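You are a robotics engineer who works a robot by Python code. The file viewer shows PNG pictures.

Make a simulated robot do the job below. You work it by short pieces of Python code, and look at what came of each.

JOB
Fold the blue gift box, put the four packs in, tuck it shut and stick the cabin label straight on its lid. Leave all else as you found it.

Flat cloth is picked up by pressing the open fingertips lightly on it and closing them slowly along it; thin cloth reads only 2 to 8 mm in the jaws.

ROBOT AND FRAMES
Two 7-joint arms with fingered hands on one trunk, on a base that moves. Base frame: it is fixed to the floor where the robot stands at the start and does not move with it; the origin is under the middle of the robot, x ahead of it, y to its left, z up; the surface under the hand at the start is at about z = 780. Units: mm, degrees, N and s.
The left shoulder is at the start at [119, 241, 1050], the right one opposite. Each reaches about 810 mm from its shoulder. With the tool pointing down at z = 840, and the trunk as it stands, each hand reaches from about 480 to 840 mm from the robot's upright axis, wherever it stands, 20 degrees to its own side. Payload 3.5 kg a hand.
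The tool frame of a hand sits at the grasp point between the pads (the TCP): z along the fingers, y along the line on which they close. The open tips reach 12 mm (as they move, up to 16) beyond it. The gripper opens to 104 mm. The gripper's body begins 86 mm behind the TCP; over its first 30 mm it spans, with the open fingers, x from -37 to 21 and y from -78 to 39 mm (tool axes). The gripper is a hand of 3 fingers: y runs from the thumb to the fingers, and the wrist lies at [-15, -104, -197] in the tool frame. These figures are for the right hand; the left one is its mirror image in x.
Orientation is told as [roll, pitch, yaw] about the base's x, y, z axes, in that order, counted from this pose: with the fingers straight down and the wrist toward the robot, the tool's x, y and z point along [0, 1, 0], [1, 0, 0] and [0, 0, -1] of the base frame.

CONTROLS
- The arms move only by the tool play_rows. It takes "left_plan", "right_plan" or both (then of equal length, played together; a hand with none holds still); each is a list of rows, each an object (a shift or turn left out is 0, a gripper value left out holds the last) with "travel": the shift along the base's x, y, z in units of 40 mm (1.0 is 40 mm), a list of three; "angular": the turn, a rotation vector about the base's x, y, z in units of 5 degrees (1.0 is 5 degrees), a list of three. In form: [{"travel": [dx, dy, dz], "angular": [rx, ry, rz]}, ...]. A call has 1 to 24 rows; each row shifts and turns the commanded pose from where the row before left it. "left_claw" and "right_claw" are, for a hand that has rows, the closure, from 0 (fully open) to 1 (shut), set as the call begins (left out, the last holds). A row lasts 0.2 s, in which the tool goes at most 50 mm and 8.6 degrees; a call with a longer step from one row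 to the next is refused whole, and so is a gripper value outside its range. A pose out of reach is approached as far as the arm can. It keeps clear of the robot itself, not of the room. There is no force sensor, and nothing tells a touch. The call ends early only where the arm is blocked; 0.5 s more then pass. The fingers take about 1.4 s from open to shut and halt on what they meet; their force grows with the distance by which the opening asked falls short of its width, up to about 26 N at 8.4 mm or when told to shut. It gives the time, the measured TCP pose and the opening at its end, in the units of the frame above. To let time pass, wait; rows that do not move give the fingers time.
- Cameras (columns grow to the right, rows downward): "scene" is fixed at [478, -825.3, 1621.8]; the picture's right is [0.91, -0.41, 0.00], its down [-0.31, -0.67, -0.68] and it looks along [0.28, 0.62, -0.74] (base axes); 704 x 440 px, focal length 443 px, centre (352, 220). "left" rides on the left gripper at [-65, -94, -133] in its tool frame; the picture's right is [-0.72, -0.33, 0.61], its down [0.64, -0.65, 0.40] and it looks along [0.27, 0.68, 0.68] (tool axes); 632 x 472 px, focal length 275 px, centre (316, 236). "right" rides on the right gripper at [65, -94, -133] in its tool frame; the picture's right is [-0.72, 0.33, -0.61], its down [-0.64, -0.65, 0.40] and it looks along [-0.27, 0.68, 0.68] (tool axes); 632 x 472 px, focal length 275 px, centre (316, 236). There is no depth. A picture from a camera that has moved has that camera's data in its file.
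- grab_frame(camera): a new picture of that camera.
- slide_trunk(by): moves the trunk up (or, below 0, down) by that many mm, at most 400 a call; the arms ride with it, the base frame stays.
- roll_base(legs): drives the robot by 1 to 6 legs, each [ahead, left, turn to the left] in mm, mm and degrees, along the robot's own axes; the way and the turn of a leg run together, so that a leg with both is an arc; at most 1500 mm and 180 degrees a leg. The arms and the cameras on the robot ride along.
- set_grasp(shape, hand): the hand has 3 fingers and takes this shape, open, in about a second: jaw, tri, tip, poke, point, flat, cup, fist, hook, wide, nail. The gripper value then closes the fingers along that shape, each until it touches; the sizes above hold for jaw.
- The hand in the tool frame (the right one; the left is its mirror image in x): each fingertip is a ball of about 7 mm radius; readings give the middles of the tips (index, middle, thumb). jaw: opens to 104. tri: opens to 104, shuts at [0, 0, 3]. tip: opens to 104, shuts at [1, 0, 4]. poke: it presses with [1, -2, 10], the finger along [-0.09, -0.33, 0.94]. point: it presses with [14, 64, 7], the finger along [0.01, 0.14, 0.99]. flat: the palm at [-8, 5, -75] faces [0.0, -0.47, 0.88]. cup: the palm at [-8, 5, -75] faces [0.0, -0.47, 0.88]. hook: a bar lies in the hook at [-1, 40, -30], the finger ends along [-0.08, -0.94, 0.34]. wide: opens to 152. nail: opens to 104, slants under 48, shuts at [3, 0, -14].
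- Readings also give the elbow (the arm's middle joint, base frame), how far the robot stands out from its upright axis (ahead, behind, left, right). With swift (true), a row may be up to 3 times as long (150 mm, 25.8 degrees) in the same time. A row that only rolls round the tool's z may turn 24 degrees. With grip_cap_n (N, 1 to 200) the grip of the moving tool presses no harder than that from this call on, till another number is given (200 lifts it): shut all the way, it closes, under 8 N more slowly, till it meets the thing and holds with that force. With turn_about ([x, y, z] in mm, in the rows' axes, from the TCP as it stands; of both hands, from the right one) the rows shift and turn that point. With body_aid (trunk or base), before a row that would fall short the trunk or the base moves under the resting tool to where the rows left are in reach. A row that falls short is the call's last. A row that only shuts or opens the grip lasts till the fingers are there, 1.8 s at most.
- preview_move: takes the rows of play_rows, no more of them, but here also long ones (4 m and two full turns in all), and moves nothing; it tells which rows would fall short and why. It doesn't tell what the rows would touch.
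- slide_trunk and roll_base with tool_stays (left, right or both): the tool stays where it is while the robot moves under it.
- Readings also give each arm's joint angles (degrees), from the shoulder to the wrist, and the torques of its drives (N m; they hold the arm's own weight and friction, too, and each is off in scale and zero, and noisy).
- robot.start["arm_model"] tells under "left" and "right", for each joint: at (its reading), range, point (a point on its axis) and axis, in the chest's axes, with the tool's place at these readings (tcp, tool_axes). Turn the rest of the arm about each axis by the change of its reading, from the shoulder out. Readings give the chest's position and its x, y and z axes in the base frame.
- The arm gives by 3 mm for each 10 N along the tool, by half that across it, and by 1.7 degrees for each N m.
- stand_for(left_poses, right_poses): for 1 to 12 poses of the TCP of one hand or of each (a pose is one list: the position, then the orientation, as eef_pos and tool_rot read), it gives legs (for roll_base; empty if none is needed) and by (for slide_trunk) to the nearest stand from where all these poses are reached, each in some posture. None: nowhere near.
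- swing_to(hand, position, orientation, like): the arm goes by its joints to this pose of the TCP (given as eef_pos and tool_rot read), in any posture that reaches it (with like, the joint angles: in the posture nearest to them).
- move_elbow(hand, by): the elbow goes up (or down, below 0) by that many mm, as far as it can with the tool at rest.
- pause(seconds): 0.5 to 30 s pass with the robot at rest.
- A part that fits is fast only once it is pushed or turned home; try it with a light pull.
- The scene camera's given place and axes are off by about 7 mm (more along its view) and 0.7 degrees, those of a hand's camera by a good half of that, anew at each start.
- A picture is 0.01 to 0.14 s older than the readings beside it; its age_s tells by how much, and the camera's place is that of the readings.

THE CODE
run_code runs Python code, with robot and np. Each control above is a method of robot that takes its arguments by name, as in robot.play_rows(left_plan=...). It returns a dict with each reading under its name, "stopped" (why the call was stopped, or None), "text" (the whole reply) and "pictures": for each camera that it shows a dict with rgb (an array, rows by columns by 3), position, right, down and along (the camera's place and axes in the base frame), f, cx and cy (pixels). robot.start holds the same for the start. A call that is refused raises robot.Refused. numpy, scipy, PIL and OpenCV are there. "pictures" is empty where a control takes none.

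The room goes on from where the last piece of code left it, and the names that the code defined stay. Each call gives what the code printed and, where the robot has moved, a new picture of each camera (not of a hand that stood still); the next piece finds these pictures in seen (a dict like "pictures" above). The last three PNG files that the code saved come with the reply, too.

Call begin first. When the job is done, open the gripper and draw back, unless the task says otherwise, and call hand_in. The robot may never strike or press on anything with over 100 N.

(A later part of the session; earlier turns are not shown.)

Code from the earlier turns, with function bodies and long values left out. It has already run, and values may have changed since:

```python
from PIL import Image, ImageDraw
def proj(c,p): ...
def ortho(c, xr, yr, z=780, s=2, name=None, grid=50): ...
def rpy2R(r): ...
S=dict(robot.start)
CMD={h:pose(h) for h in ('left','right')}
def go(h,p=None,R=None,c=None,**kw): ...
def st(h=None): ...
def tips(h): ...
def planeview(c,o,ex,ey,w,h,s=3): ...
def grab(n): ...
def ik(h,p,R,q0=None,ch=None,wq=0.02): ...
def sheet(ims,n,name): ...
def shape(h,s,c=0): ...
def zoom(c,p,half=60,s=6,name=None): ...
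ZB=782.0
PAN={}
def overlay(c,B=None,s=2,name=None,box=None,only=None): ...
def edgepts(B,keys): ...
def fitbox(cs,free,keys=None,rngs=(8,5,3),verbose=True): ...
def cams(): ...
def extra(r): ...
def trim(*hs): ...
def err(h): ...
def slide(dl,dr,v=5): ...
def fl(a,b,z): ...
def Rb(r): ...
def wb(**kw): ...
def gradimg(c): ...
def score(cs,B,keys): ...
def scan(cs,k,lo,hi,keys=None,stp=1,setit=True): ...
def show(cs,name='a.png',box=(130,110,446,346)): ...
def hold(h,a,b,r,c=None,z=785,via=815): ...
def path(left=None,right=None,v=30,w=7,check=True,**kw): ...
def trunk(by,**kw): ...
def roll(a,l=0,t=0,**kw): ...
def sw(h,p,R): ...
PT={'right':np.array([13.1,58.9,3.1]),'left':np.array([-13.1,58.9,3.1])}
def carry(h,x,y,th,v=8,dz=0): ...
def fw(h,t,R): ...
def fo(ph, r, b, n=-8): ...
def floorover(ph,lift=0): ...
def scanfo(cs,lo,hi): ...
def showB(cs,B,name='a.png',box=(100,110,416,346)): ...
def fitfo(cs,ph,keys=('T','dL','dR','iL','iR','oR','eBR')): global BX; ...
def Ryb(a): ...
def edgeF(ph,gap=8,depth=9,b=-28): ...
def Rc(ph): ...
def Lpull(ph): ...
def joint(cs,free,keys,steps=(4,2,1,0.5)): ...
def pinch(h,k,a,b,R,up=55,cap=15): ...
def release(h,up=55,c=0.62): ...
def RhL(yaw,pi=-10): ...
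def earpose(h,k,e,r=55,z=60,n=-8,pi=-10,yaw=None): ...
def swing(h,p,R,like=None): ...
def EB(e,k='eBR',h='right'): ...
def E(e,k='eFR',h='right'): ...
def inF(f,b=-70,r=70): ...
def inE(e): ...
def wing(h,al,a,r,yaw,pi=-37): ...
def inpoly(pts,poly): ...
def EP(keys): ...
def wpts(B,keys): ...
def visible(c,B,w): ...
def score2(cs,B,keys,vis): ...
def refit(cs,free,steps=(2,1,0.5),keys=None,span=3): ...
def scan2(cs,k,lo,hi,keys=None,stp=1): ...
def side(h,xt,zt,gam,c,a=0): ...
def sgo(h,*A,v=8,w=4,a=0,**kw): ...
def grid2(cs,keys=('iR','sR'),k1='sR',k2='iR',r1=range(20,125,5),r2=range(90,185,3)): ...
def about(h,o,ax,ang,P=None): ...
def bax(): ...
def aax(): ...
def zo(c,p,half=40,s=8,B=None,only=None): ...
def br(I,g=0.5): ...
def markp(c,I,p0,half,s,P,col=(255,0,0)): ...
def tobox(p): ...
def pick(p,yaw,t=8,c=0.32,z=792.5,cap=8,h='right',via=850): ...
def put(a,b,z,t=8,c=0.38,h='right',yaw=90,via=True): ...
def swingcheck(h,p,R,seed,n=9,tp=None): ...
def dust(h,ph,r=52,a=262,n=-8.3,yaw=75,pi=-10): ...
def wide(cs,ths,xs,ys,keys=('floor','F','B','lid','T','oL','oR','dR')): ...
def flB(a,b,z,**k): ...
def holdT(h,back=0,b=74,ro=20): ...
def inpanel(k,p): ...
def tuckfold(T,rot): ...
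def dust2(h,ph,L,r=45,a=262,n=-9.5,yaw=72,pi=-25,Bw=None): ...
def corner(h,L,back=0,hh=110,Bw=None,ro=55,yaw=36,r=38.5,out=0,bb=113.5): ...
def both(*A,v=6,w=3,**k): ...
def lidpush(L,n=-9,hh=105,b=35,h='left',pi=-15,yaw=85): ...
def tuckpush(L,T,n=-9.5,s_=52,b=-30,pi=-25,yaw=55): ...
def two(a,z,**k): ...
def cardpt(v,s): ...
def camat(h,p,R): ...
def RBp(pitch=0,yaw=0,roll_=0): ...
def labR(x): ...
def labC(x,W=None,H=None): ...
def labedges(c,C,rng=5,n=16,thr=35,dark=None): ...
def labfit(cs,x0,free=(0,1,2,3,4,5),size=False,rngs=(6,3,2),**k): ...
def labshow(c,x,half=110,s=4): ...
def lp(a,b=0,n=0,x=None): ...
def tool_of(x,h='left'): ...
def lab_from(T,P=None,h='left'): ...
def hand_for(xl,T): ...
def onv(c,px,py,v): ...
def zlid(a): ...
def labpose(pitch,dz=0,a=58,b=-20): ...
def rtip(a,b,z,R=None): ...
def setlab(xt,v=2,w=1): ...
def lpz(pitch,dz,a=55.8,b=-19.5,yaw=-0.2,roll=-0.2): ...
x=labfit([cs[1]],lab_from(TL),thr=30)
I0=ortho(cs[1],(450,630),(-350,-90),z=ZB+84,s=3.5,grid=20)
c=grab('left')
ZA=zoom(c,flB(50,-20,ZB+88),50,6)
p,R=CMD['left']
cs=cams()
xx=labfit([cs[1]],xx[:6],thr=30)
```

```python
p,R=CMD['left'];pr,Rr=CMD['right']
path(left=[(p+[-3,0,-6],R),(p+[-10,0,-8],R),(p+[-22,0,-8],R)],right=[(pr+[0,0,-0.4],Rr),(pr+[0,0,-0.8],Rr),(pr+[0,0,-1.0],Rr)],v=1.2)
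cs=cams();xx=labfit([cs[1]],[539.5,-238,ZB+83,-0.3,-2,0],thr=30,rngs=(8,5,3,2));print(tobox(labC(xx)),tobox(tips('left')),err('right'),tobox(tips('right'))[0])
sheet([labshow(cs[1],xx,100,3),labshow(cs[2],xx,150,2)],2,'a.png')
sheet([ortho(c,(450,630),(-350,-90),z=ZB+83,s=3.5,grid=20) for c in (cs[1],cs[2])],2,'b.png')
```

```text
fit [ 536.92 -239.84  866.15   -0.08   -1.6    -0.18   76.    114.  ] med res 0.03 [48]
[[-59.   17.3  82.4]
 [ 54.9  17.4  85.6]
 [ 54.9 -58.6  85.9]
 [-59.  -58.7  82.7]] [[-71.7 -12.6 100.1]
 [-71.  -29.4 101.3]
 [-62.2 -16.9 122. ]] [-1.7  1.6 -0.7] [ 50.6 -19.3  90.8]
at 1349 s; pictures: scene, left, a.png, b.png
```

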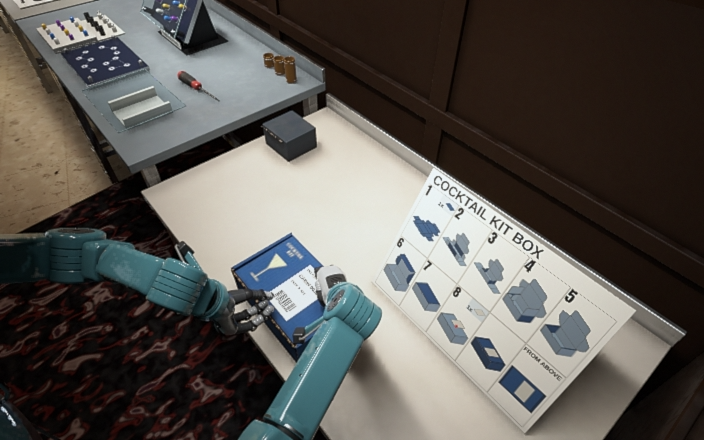

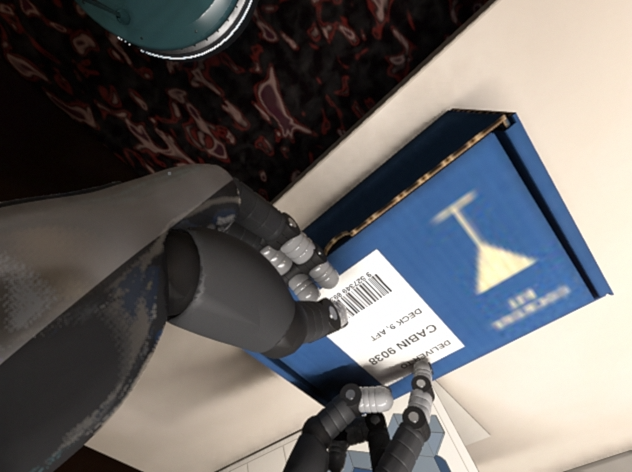

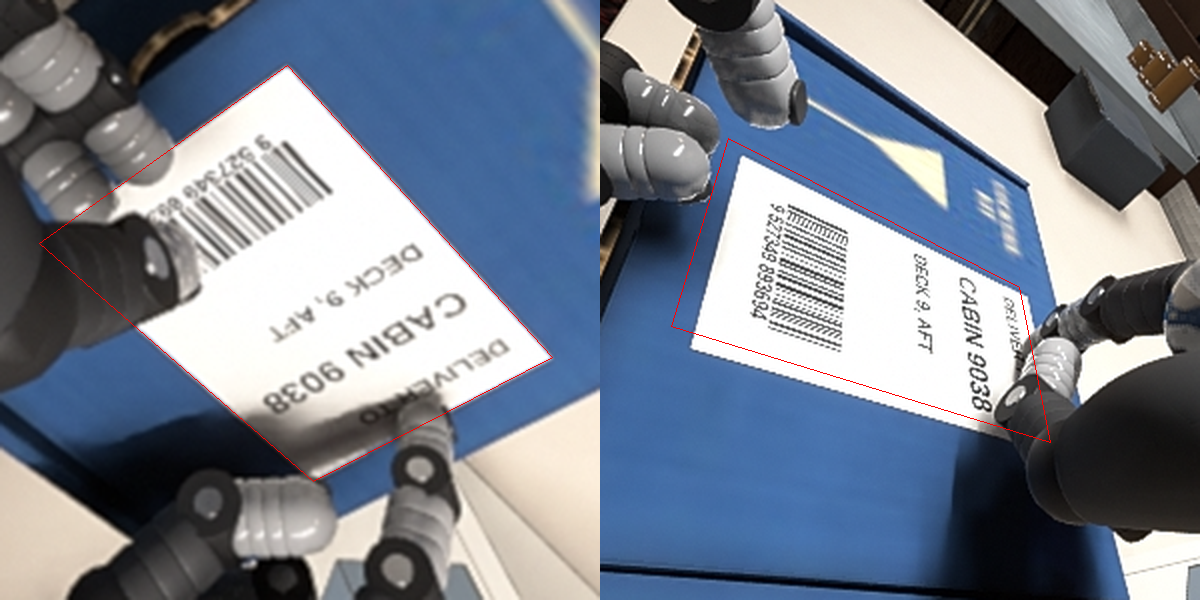

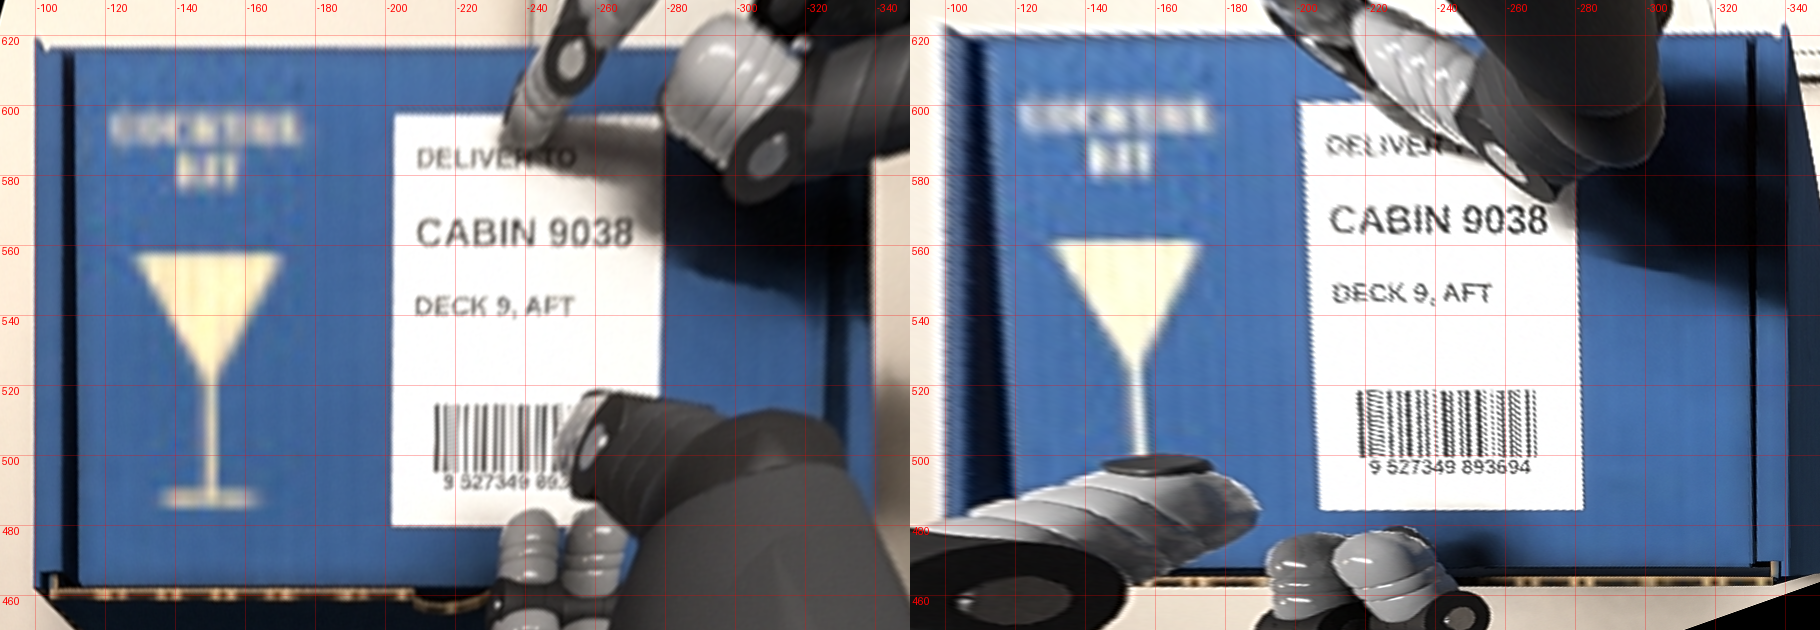

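```python
print({k:np.array(v[-1] if isinstance(v,(list,tuple)) else v,dtype=object).shape for k,v in PAN.items()} if False else [ (k,PAN[k]) for k in ('T','dL','lid')])
p,R=CMD['left'];go('left',p+[-15,0,15],R,v=5)
def lidview(c): return ortho(c,(445,500),(-200,-90),z=ZB+83,s=5,grid=10)
ims=[lidview(grab('left'))]
pr,Rr=CMD['right']
for dz in (-1.5,-3,-4.5):
    go('right',pr+[0,0,dz],Rr,v=2)
    c=grab('left');xx=labfit([c],xx[:6],thr=30,rngs=(3,2))
    print(dz,err('right'),tobox(tips('right'))[0],S['right_joint torques'] if 'right_joint torques' in S else '')
    ims.append(lidview(c))
sheet(ims,2,'a.png');print([k for k in S if 'right' in k])
```

```text
[('T', ('lid', (309, 0), (1, 0), [(309, 102), (368, 102), (381, 97), (386.5, 84), (386.5, -84), (381, -97), (368, -102), (309, -102)])), ('dL', ('lid', (0, 107), (0, 1), [(161, 107), (163, 120), (172, 139), (193, 159), (226.5, 180.5), (277, 180.5), (303, 107)])), ('lid', ('B', (159.5, 0), (1, 0), [(159.5, 107), (309, 107), (309, -107), (159.5, -107)]))]
fit [ 537.99 -240.4   865.52   -0.07   -1.6    -0.29   76.    114.  ] med res 0.03 [51]
-1.5 [-0.9  0.7 -0.6] [ 51.4 -20.1  89.4] [16.85, -0.69, 3.91, 4.26, 0.36, 0.26, 0.07]
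fit [ 538.12 -240.48  865.46   -0.06   -1.56   -0.29   76.    114.  ] med res 0.03 [53]
-3 [-2.2  0.8  0.1] [ 50.7 -19.7  88.7] [16.1, -0.85, 3.89, 4.31, 0.25, 0.18, 0.05]
fit [ 538.06 -240.41  865.5    -0.03   -1.56   -0.28   76.    114.  ] med res 0.04 [53]
-4.5 [-1.5 -0.9  1.2] [ 51.4 -21.4  88.4] [15.47, -0.86, 3.49, 3.6, 0.07, 0.1, 0.05]
['right_eef_pos', 'right_tool_rot', 'right_opening', 'right_shape', 'right_fingertips', 'right_joint angles', 'right_joint torques', 'right_elbow', "right joints allow a turn about the tool's z of", 'right hand out of reach, approached as far as the arm can']
at 1352 s; pictures: scene, right, left, a.png
```

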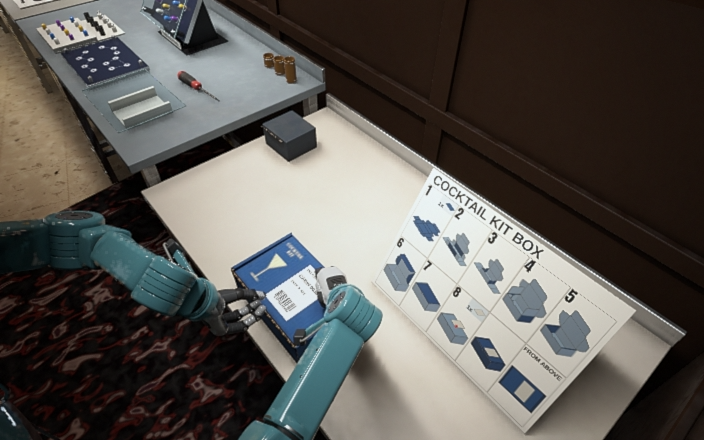

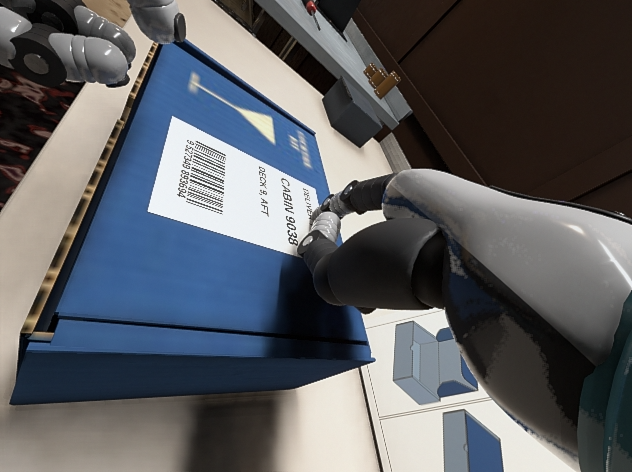

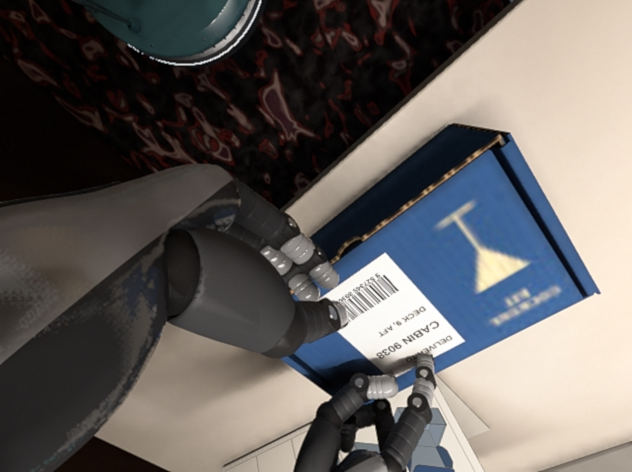

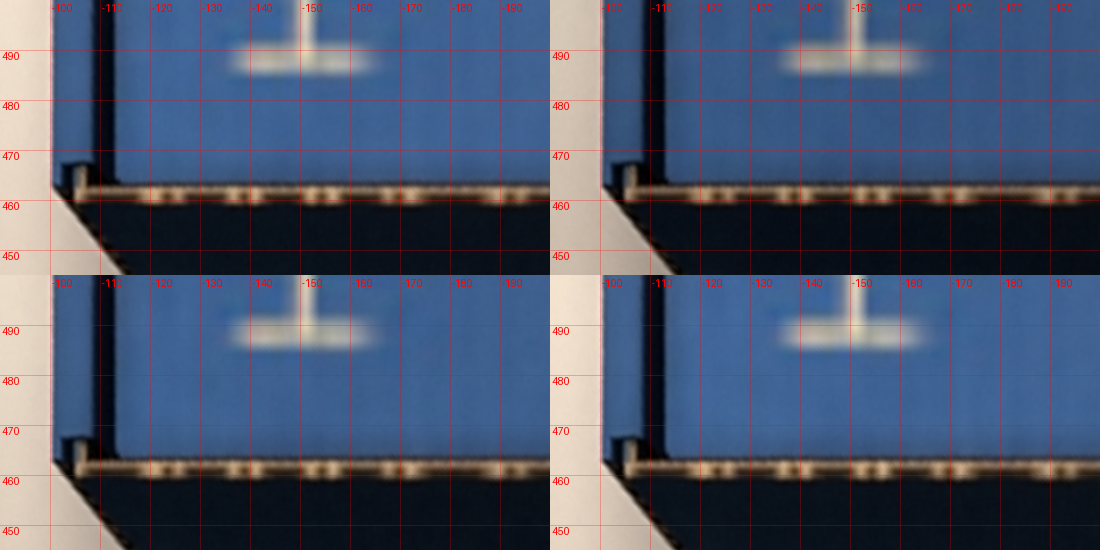

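```python
go('right',pr+[0,0,-8],Rr,v=2);robot.pause(seconds=1)
print(err('right'),tobox(tips('right'))[0],S['right_joint torques'])
p,R=CMD['left'];go('left',p+[-25,110,45],R,v=15)
def press(a,b,d=8,hold=1.0):
    z=ZB+83+7-(51-a)*np.tan(np.radians(1.6));o=np.array([1.5,-0.5,0])
    p,R=CMD['right'];tp=p+R@PT['right']
    if tp[2]<z+10: go('right',np.array([p[0],p[1],p[2]+z+12-tp[2]]),R,v=5)
    P=rtip(a,b,z+12);go('right',P[0]+o,P[1],v=15)
    P1=rtip(a,b,z+2);P2=rtip(a,b,z-d)
    path(right=[(P1[0]+o,P1[1])],v=5);path(right=[(P2[0]+o,P2[1])],v=2.5)
    robot.pause(seconds=hold)
    print((a,b),err('right'),tobox(tips('right'))[0],S['right_joint torques'][:4])
press(0,-20,9,1.5)
cs=cams()
xx=labfit([cs[1]],xx[:6],thr=30,rngs=(5,3,2))
sheet([ortho(c,(450,630),(-350,-90),z=ZB+82,s=3.5,grid=20) for c in (cs[1],cs[2])],2,'b.png')
```

```text
[-2.1  0.5  3.7] [ 51.2 -18.2  88.6] [13.82, -0.4, 2.78, 3.16, -0.25, -0.06, -0.02]
(0, -20) [-0.6  0.5  3.9] [  0.9 -18.4  86.8] [12.18, 0.52, 3.32, 2.48]
fit [ 534.04 -237.95  869.99    0.01   -1.76   -0.13   76.    114.  ] med res 0.02 [35]
at 1362 s; pictures: scene, right, left, b.png
```

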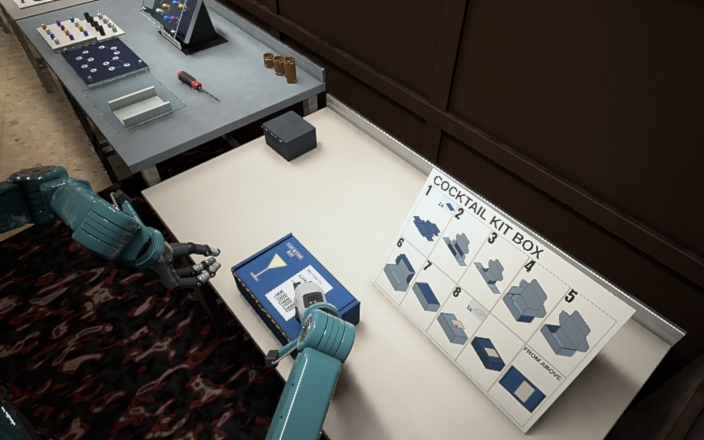

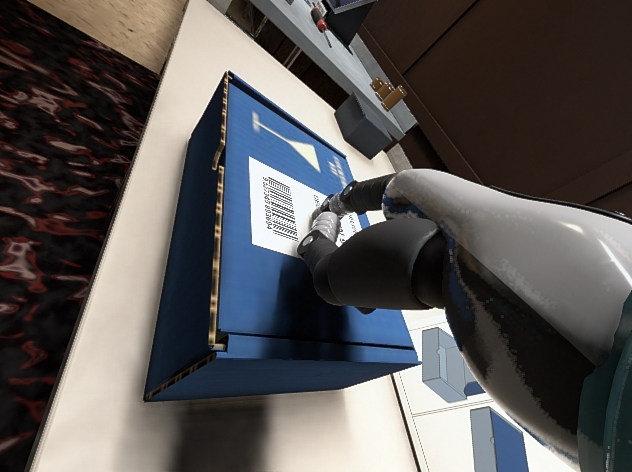

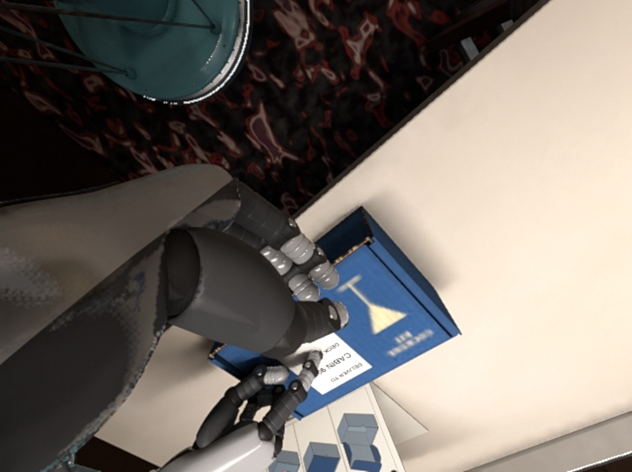

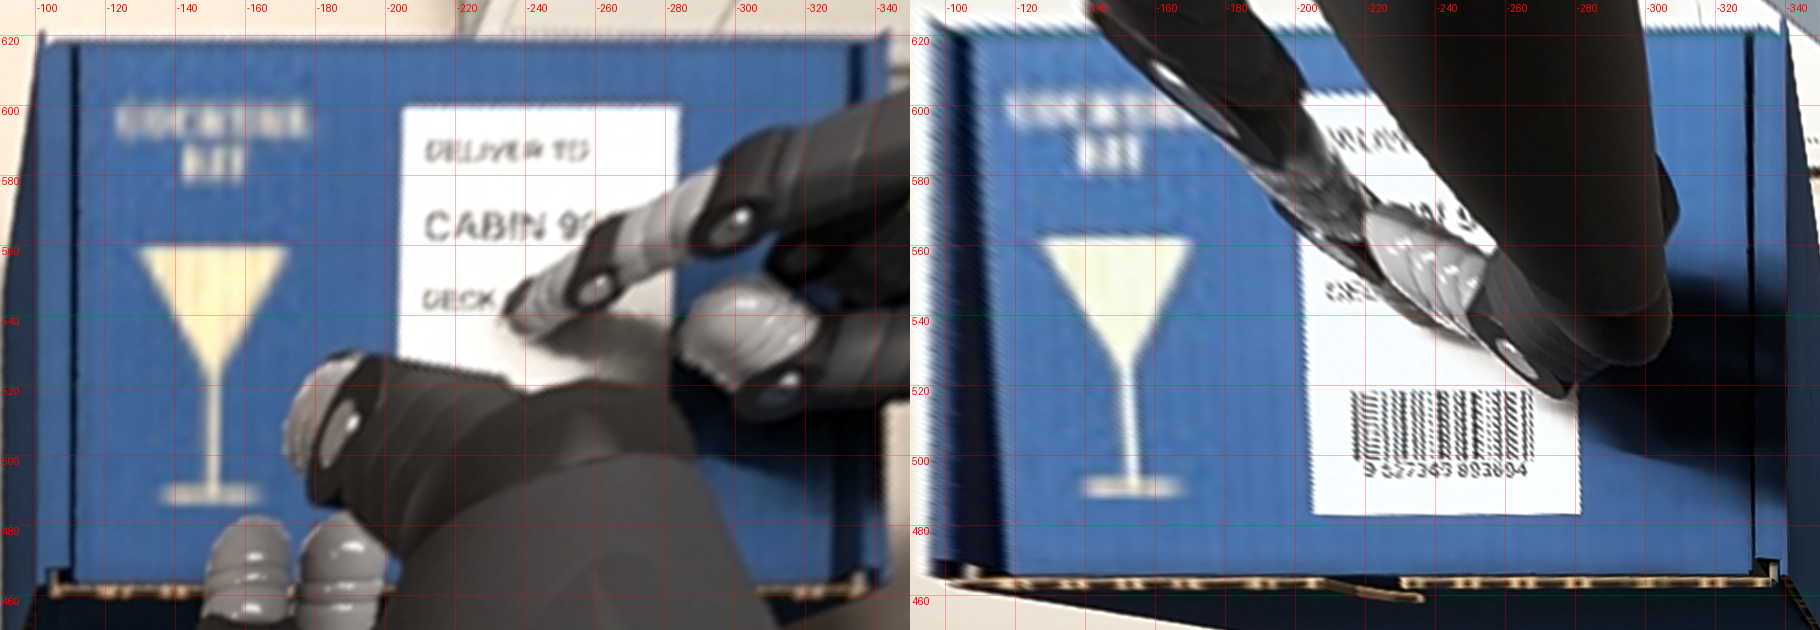

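```python
for a,b in [(42,4),(0,4),(-42,4),(-42,-20),(-42,-44),(0,-44),(42,-44)]:
    press(a,b,10,0.6)
press(0,-20,12,1.5)
p,R=CMD['right'];go('right',p+[0,0,25],R,v=5)
go('right',p+[-40,-90,70],R,v=15)
cs=cams()
sheet([ortho(c,(450,630),(-350,-90),z=ZB+82,s=3.5,grid=20) for c in (cs[0],cs[2])],2,'b.png')
```

```text
(42, 4) [-1.8 -1.1  4.7] [42.1  3.7 86.8] [12.6, -1.09, 2.45, 3.24]
(0, 4) [-2.   0.8  3.8] [ 0.1  6.6 86.2] [11.73, -0.5, 2.41, 2.5]
(-42, 4) [-1.5  0.2  4.1] [-42.3   5.6  84.5] [10.62, -0.15, 2.61, 2.62]
(-42, -20) [-2.4 -0.5  4.4] [-42.6 -18.5  85.8] [11.11, 0.59, 3.13, 2.25]
(-42, -44) [-2.   0.5  4.5] [-41.9 -42.7  85.6] [10.63, 1.61, 3.47, 2.58]
(0, -44) [-1.4  0.8  3.8] [  0.8 -41.   86.3] [11.65, 1.23, 3.11, 2.38]
(42, -44) [-2.2 -0.3  4.8] [ 41.5 -43.2  87.6] [12.62, -0.74, 2.31, 2.79]
(0, -20) [-1.1  0.4  5.6] [  0.8 -18.4  85.7] [10.82, -0.21, 1.91, 1.88]
at 1410 s; pictures: scene, right, b.png
```

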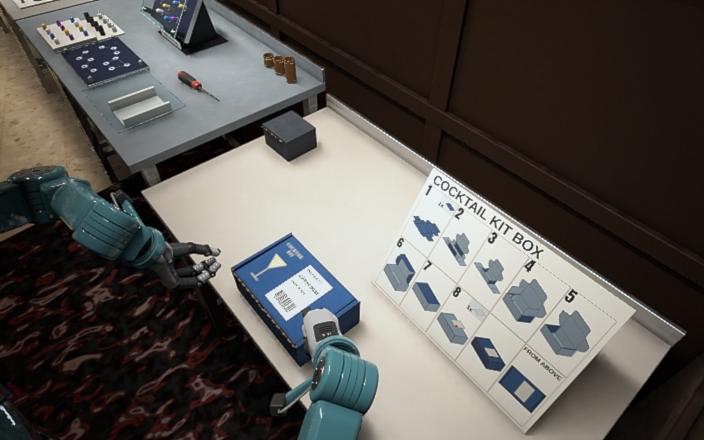

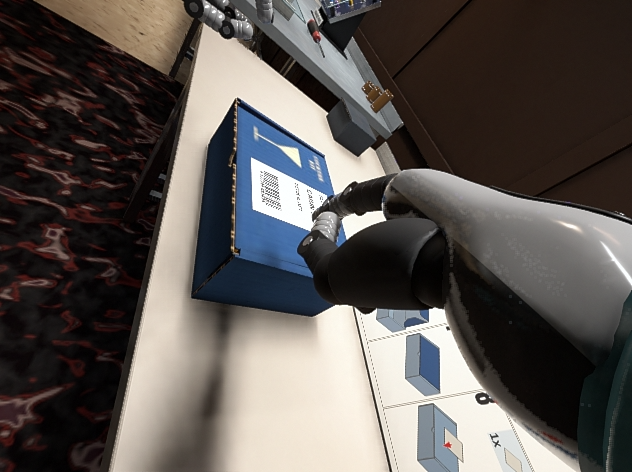

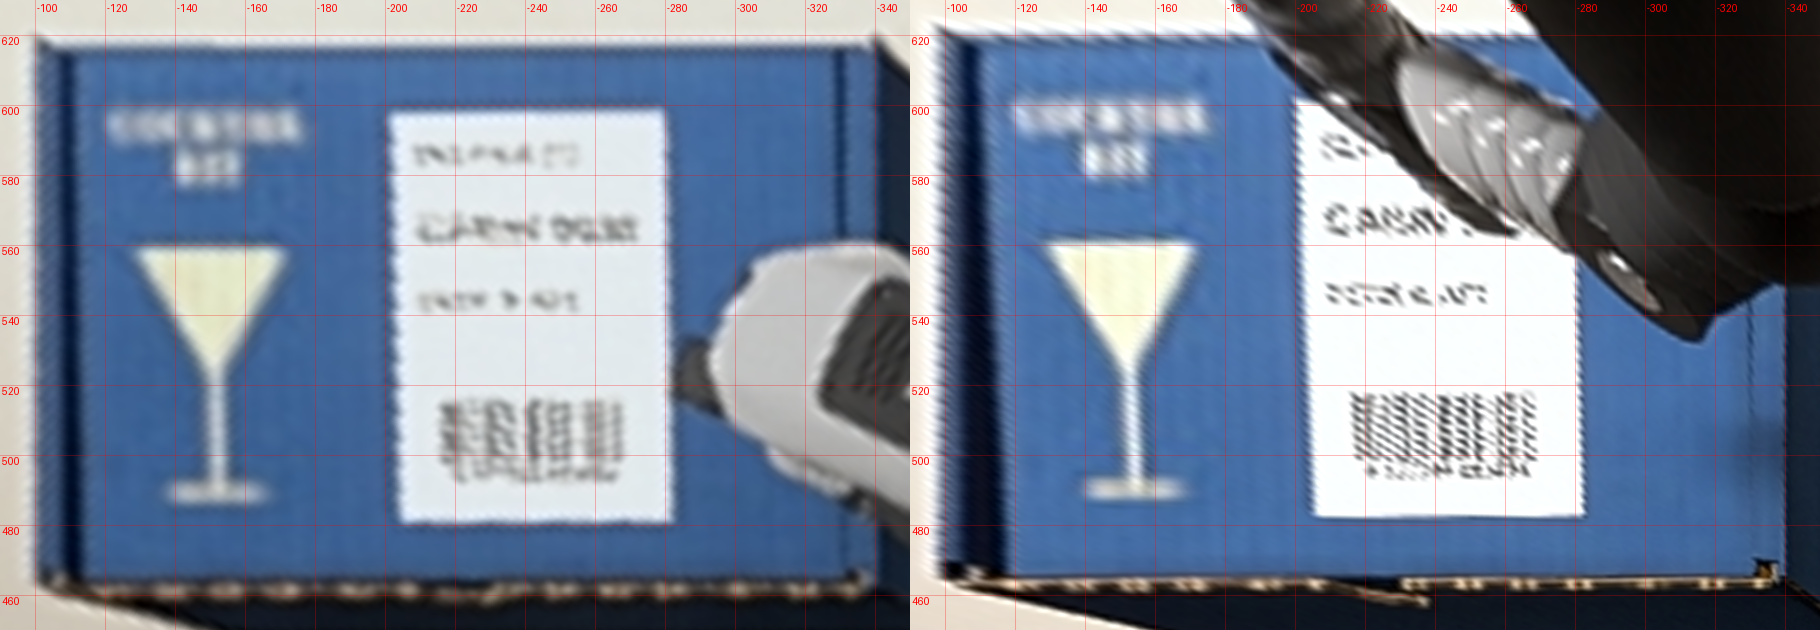

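```python
p,R=CMD['left'];go('left',p+[15,-45,0],R,v=10)
A0=grab('left')
z=ZB+83+7-(51+10)*np.tan(np.radians(1.6));o=np.array([1.5,-0.5,0])
P=rtip(-10,-30,z+25);go('right',P[0]+o,P[1],v=15)
P=rtip(-10,-30,z+2);go('right',P[0]+o,P[1],v=6)
P=rtip(-10,-30,z-4.5);go('right',P[0]+o,P[1],v=2)
print(err('right'),tobox(tips('right'))[0],S['right_joint torques'][:4])
A1=grab('left')
P=rtip(-10,-35,z-4.5);go('right',P[0]+o,P[1],v=1)
print(err('right'),tobox(tips('right'))[0],S['right_joint torques'][:4])
A2=grab('left')
def dif(a,b):
    A=np.asarray(ortho(a,(450,630),(-350,-90),z=ZB+83,s=3.5,grid=0)).astype(float).mean(2);B=np.asarray(ortho(b,(450,630),(-350,-90),z=ZB+83,s=3.5,grid=0)).astype(float).mean(2)
    return Image.fromarray(np.clip(np.stack([A,B,B],-1),0,255).astype(np.uint8))
sheet([dif(A0,A1),dif(A1,A2)],2,'a.png')
```

```text
[-2.2  0.4  1.1] [ -9.5 -29.1  86.6] [13.53, 0.85, 4.34, 3.49]
[-1.2  2.2  2. ] [-10.7 -31.9  87.8] [14.17, 2.2, 4.29, 2.4]
at 1417 s; pictures: scene, right, left, a.png
```

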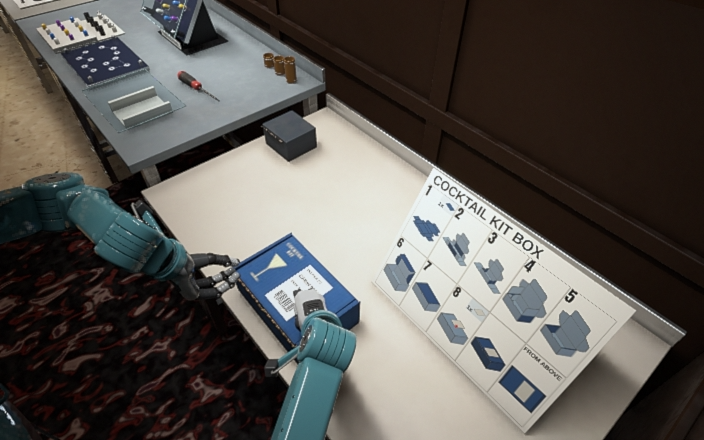

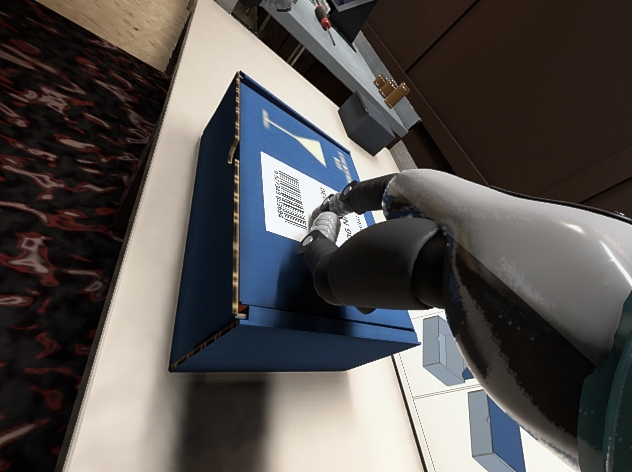

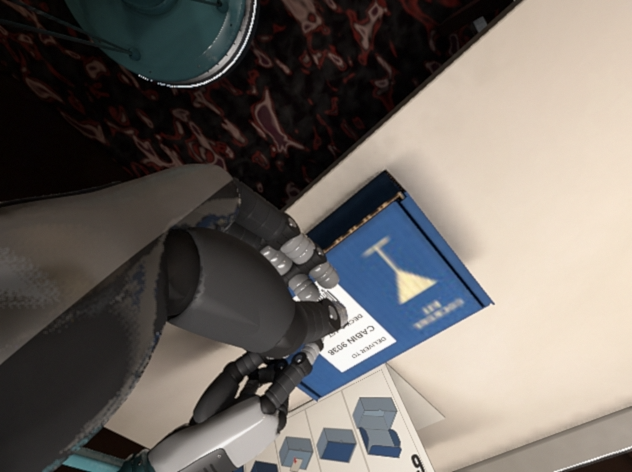

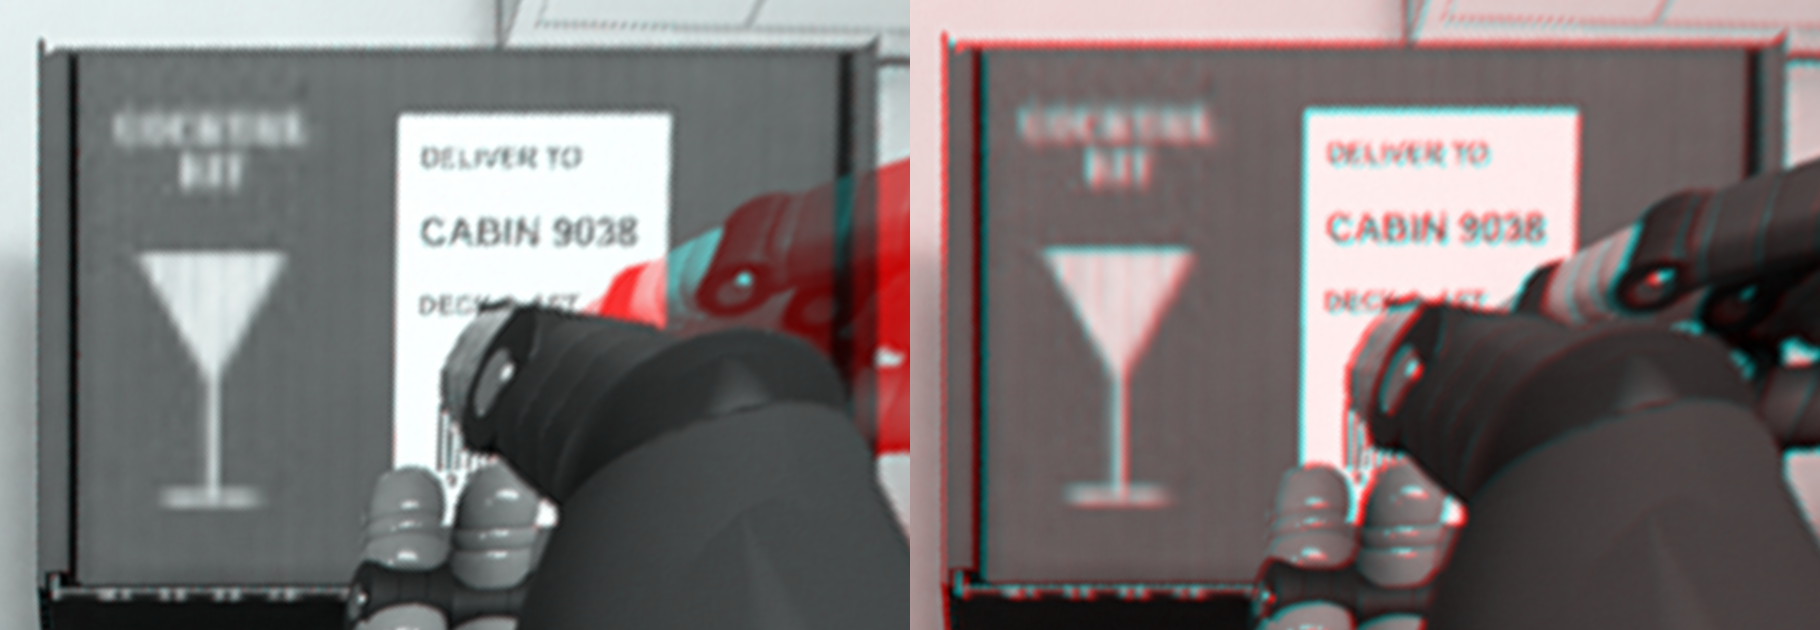

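```python
P=rtip(-10,-41,z-4.5);go('right',P[0]+o,P[1],v=1)
print(err('right'),tobox(tips('right'))[0],S['right_joint torques'][:4])
A3=grab('left')
p,R=CMD['right'];go('right',p+[0,0,20],R,v=4)
go('right',p+[-40,-90,70],R,v=15)
A4=grab('left')
def same(b,a): d=dict(a);d['rgb']=b['rgb'];return d
sheet([dif(A1,same(A3,A1)),dif(A0,same(A4,A0))],2,'a.png')
```

```text
[-0.7  1.1  1.1] [ -9.3 -40.5  86.4] [13.24, 2.95, 4.44, 2.46]
at 1421 s; pictures: scene, right, a.png
```

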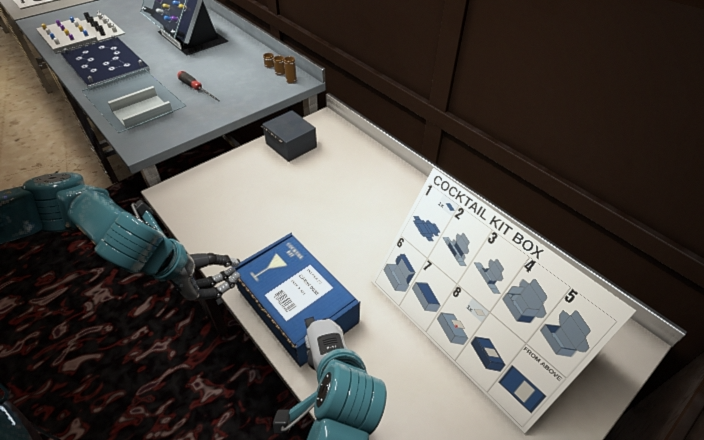

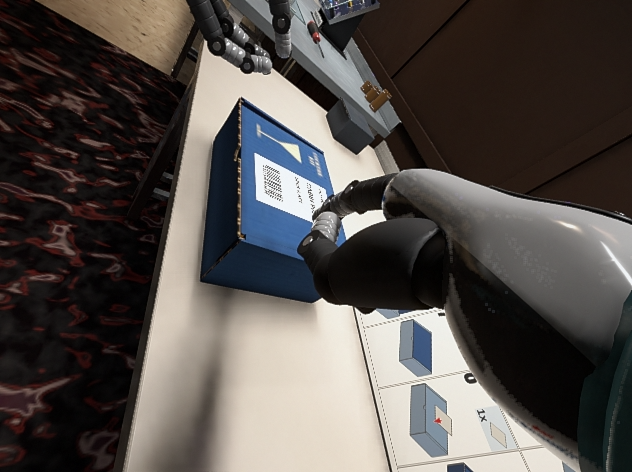

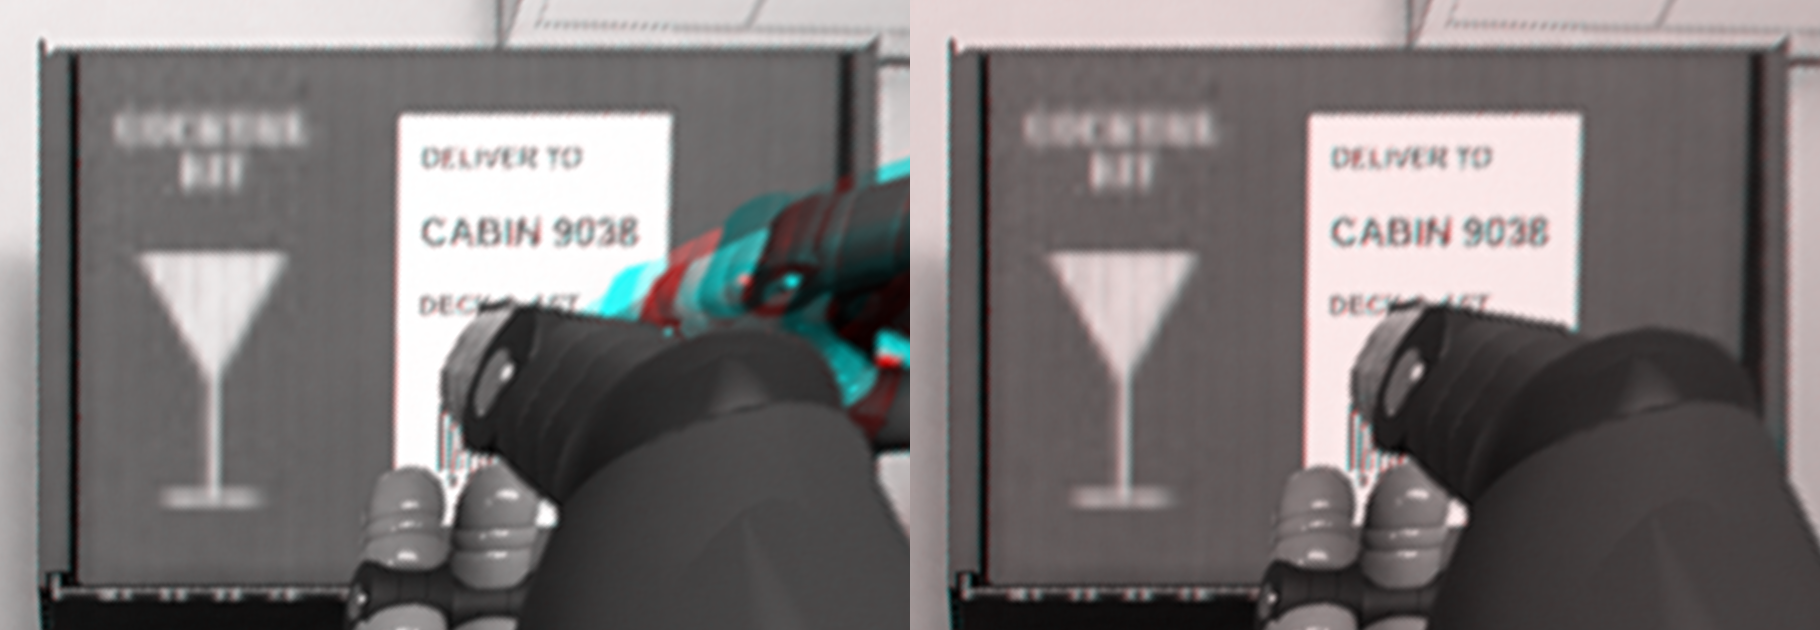

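```python
go('right',[440,-450,950],rpy2R([0,-20,45]),v=20)
p,R=CMD['left'];go('left',p+[0,0,30],R,v=15)
P=(np.array([535,-300,965.]),RBp(30,-20));print(sw('left',*P),ik('left',*P))
c=camat('left',*P);print(proj(c,np.array([flB(a,b,ZB+83) for a in(-76,76) for b in(-118,118)])).round(),proj(c,labC([539,-240,865,0,0,0])).round())
go('left',[490,-200,975],RBp(28,-10),v=15,w=4)
go('left',*P,v=15,w=4)
cs=cams()
xx=labfit([cs[1]],[538,-240,865,0,-1.6,0],thr=30)
o=flB(95,135,zlid(95)+0.8);ea=np.array([np.cos(np.radians(1.6)),0,np.sin(np.radians(1.6))])
o=np.array([539,-220,ZB+82.3])+ea*95+[0,135,0]
ims=[planeview(c,o,[0,-1,0],-ea,270,190,s=3.4) for c in (cs[1],cs[0])]
for I in ims:
    D=ImageDraw.Draw(I,'RGBA')
    for k in range(0,270,20): D.line([(k*3.4,0),(k*3.4,I.height)],fill=(255,0,0,80))
    for k in range(0,190,20): D.line([(0,k*3.4),(I.width,k*3.4)],fill=(255,0,0,80))
sheet(ims,2,'a.png')
```

```text
(525, array([ 418., -274., 1154.])) (array([  88.53346998,   -5.28253986,  -71.93420825,   62.7366811 ,
         55.23866011,  -84.65208064, -136.75608937]), np.float64(0.020305382291236143))
[[238. 234.]
 [357. -54.]
 [374. 294.]
 [533.  59.]] [[317. 106.]
 [434. 169.]
 [388. 240.]
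 [280. 189.]]
fit [ 538.64 -240.56  866.87   -0.05   -1.37   -0.49   76.    114.  ] med res 0.03 [64]
at 1427 s; pictures: scene, right, left, a.png
```

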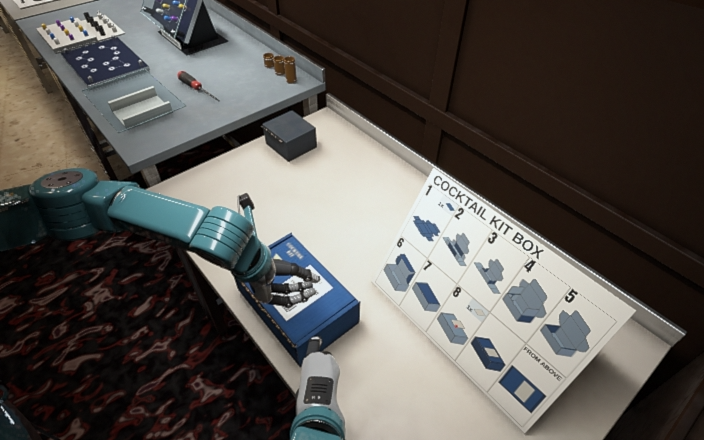

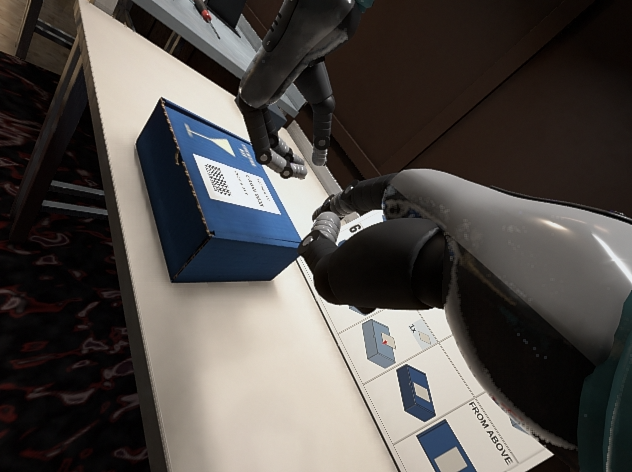

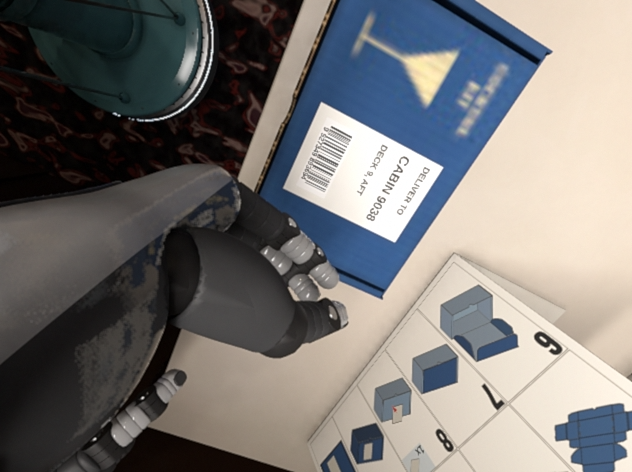

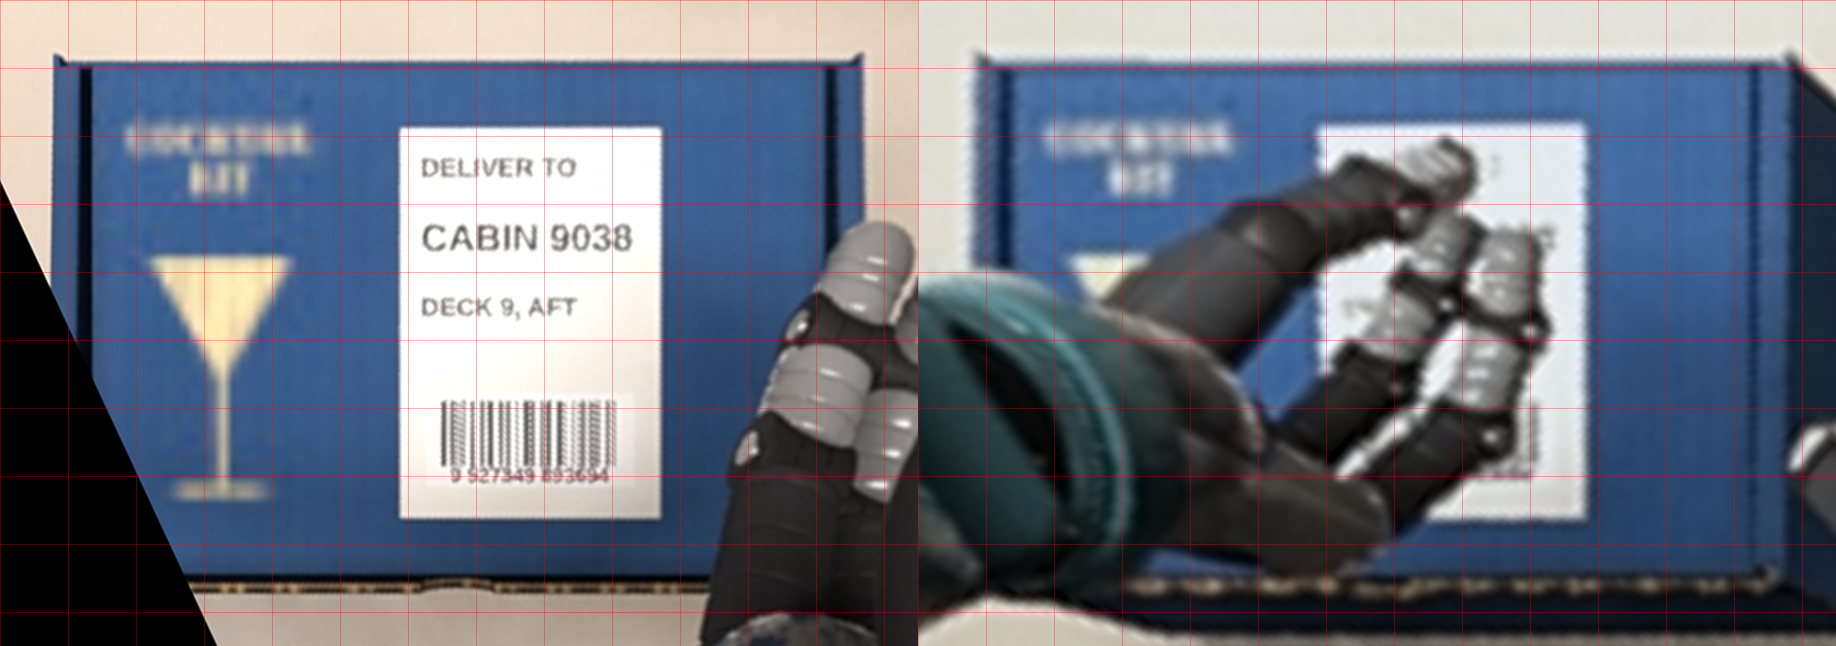

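```python
path(left=[(np.array([490,-180,985.]),RBp(25,-10)),(np.array([490,-20,985.]),RBp(20,-10))],v=25,w=5)
shape('left','jaw');shape('right','jaw')
roll(-80,40,0)
robot.pause(seconds=3)
st()
a=robot.start['pictures']['scene']['rgb'];b=grab('scene')['rgb']
sheet([Image.fromarray(a),Image.fromarray(b)],2,'a.png')
A=np.asarray(a).astype(float).mean(2);B=np.asarray(b).astype(float).mean(2)
Image.fromarray(np.clip(np.stack([A,B,B],-1),0,255).astype(np.uint8)).resize((1408,880),Image.LANCZOS).save('b.png')
```

```text
base [-177. -188.    0.] 0.4 chest [-119. -183. 1162.]
left pos [406.5  20.3 985.9] rpy [  0.6  70.1 170.4] err [0. 0. 0.] 0.0 open 103.8 q [84.2, 48.9, -72.7, 115.4, 56.8, -79.5, -125.7] elb [ 111.  266. 1110.]
right pos [ 359.3 -410.   949.4] rpy [ -0.1 -20.   44.9] err [0. 0. 0.] 0.0 open 97.7 q [45.4, 60.6, -33.6, 111.7, 79.5, -47.3, -11.1] elb [  19. -678. 1042.]
at 1436 s; pictures: scene, right, left, a.png, b.png
```

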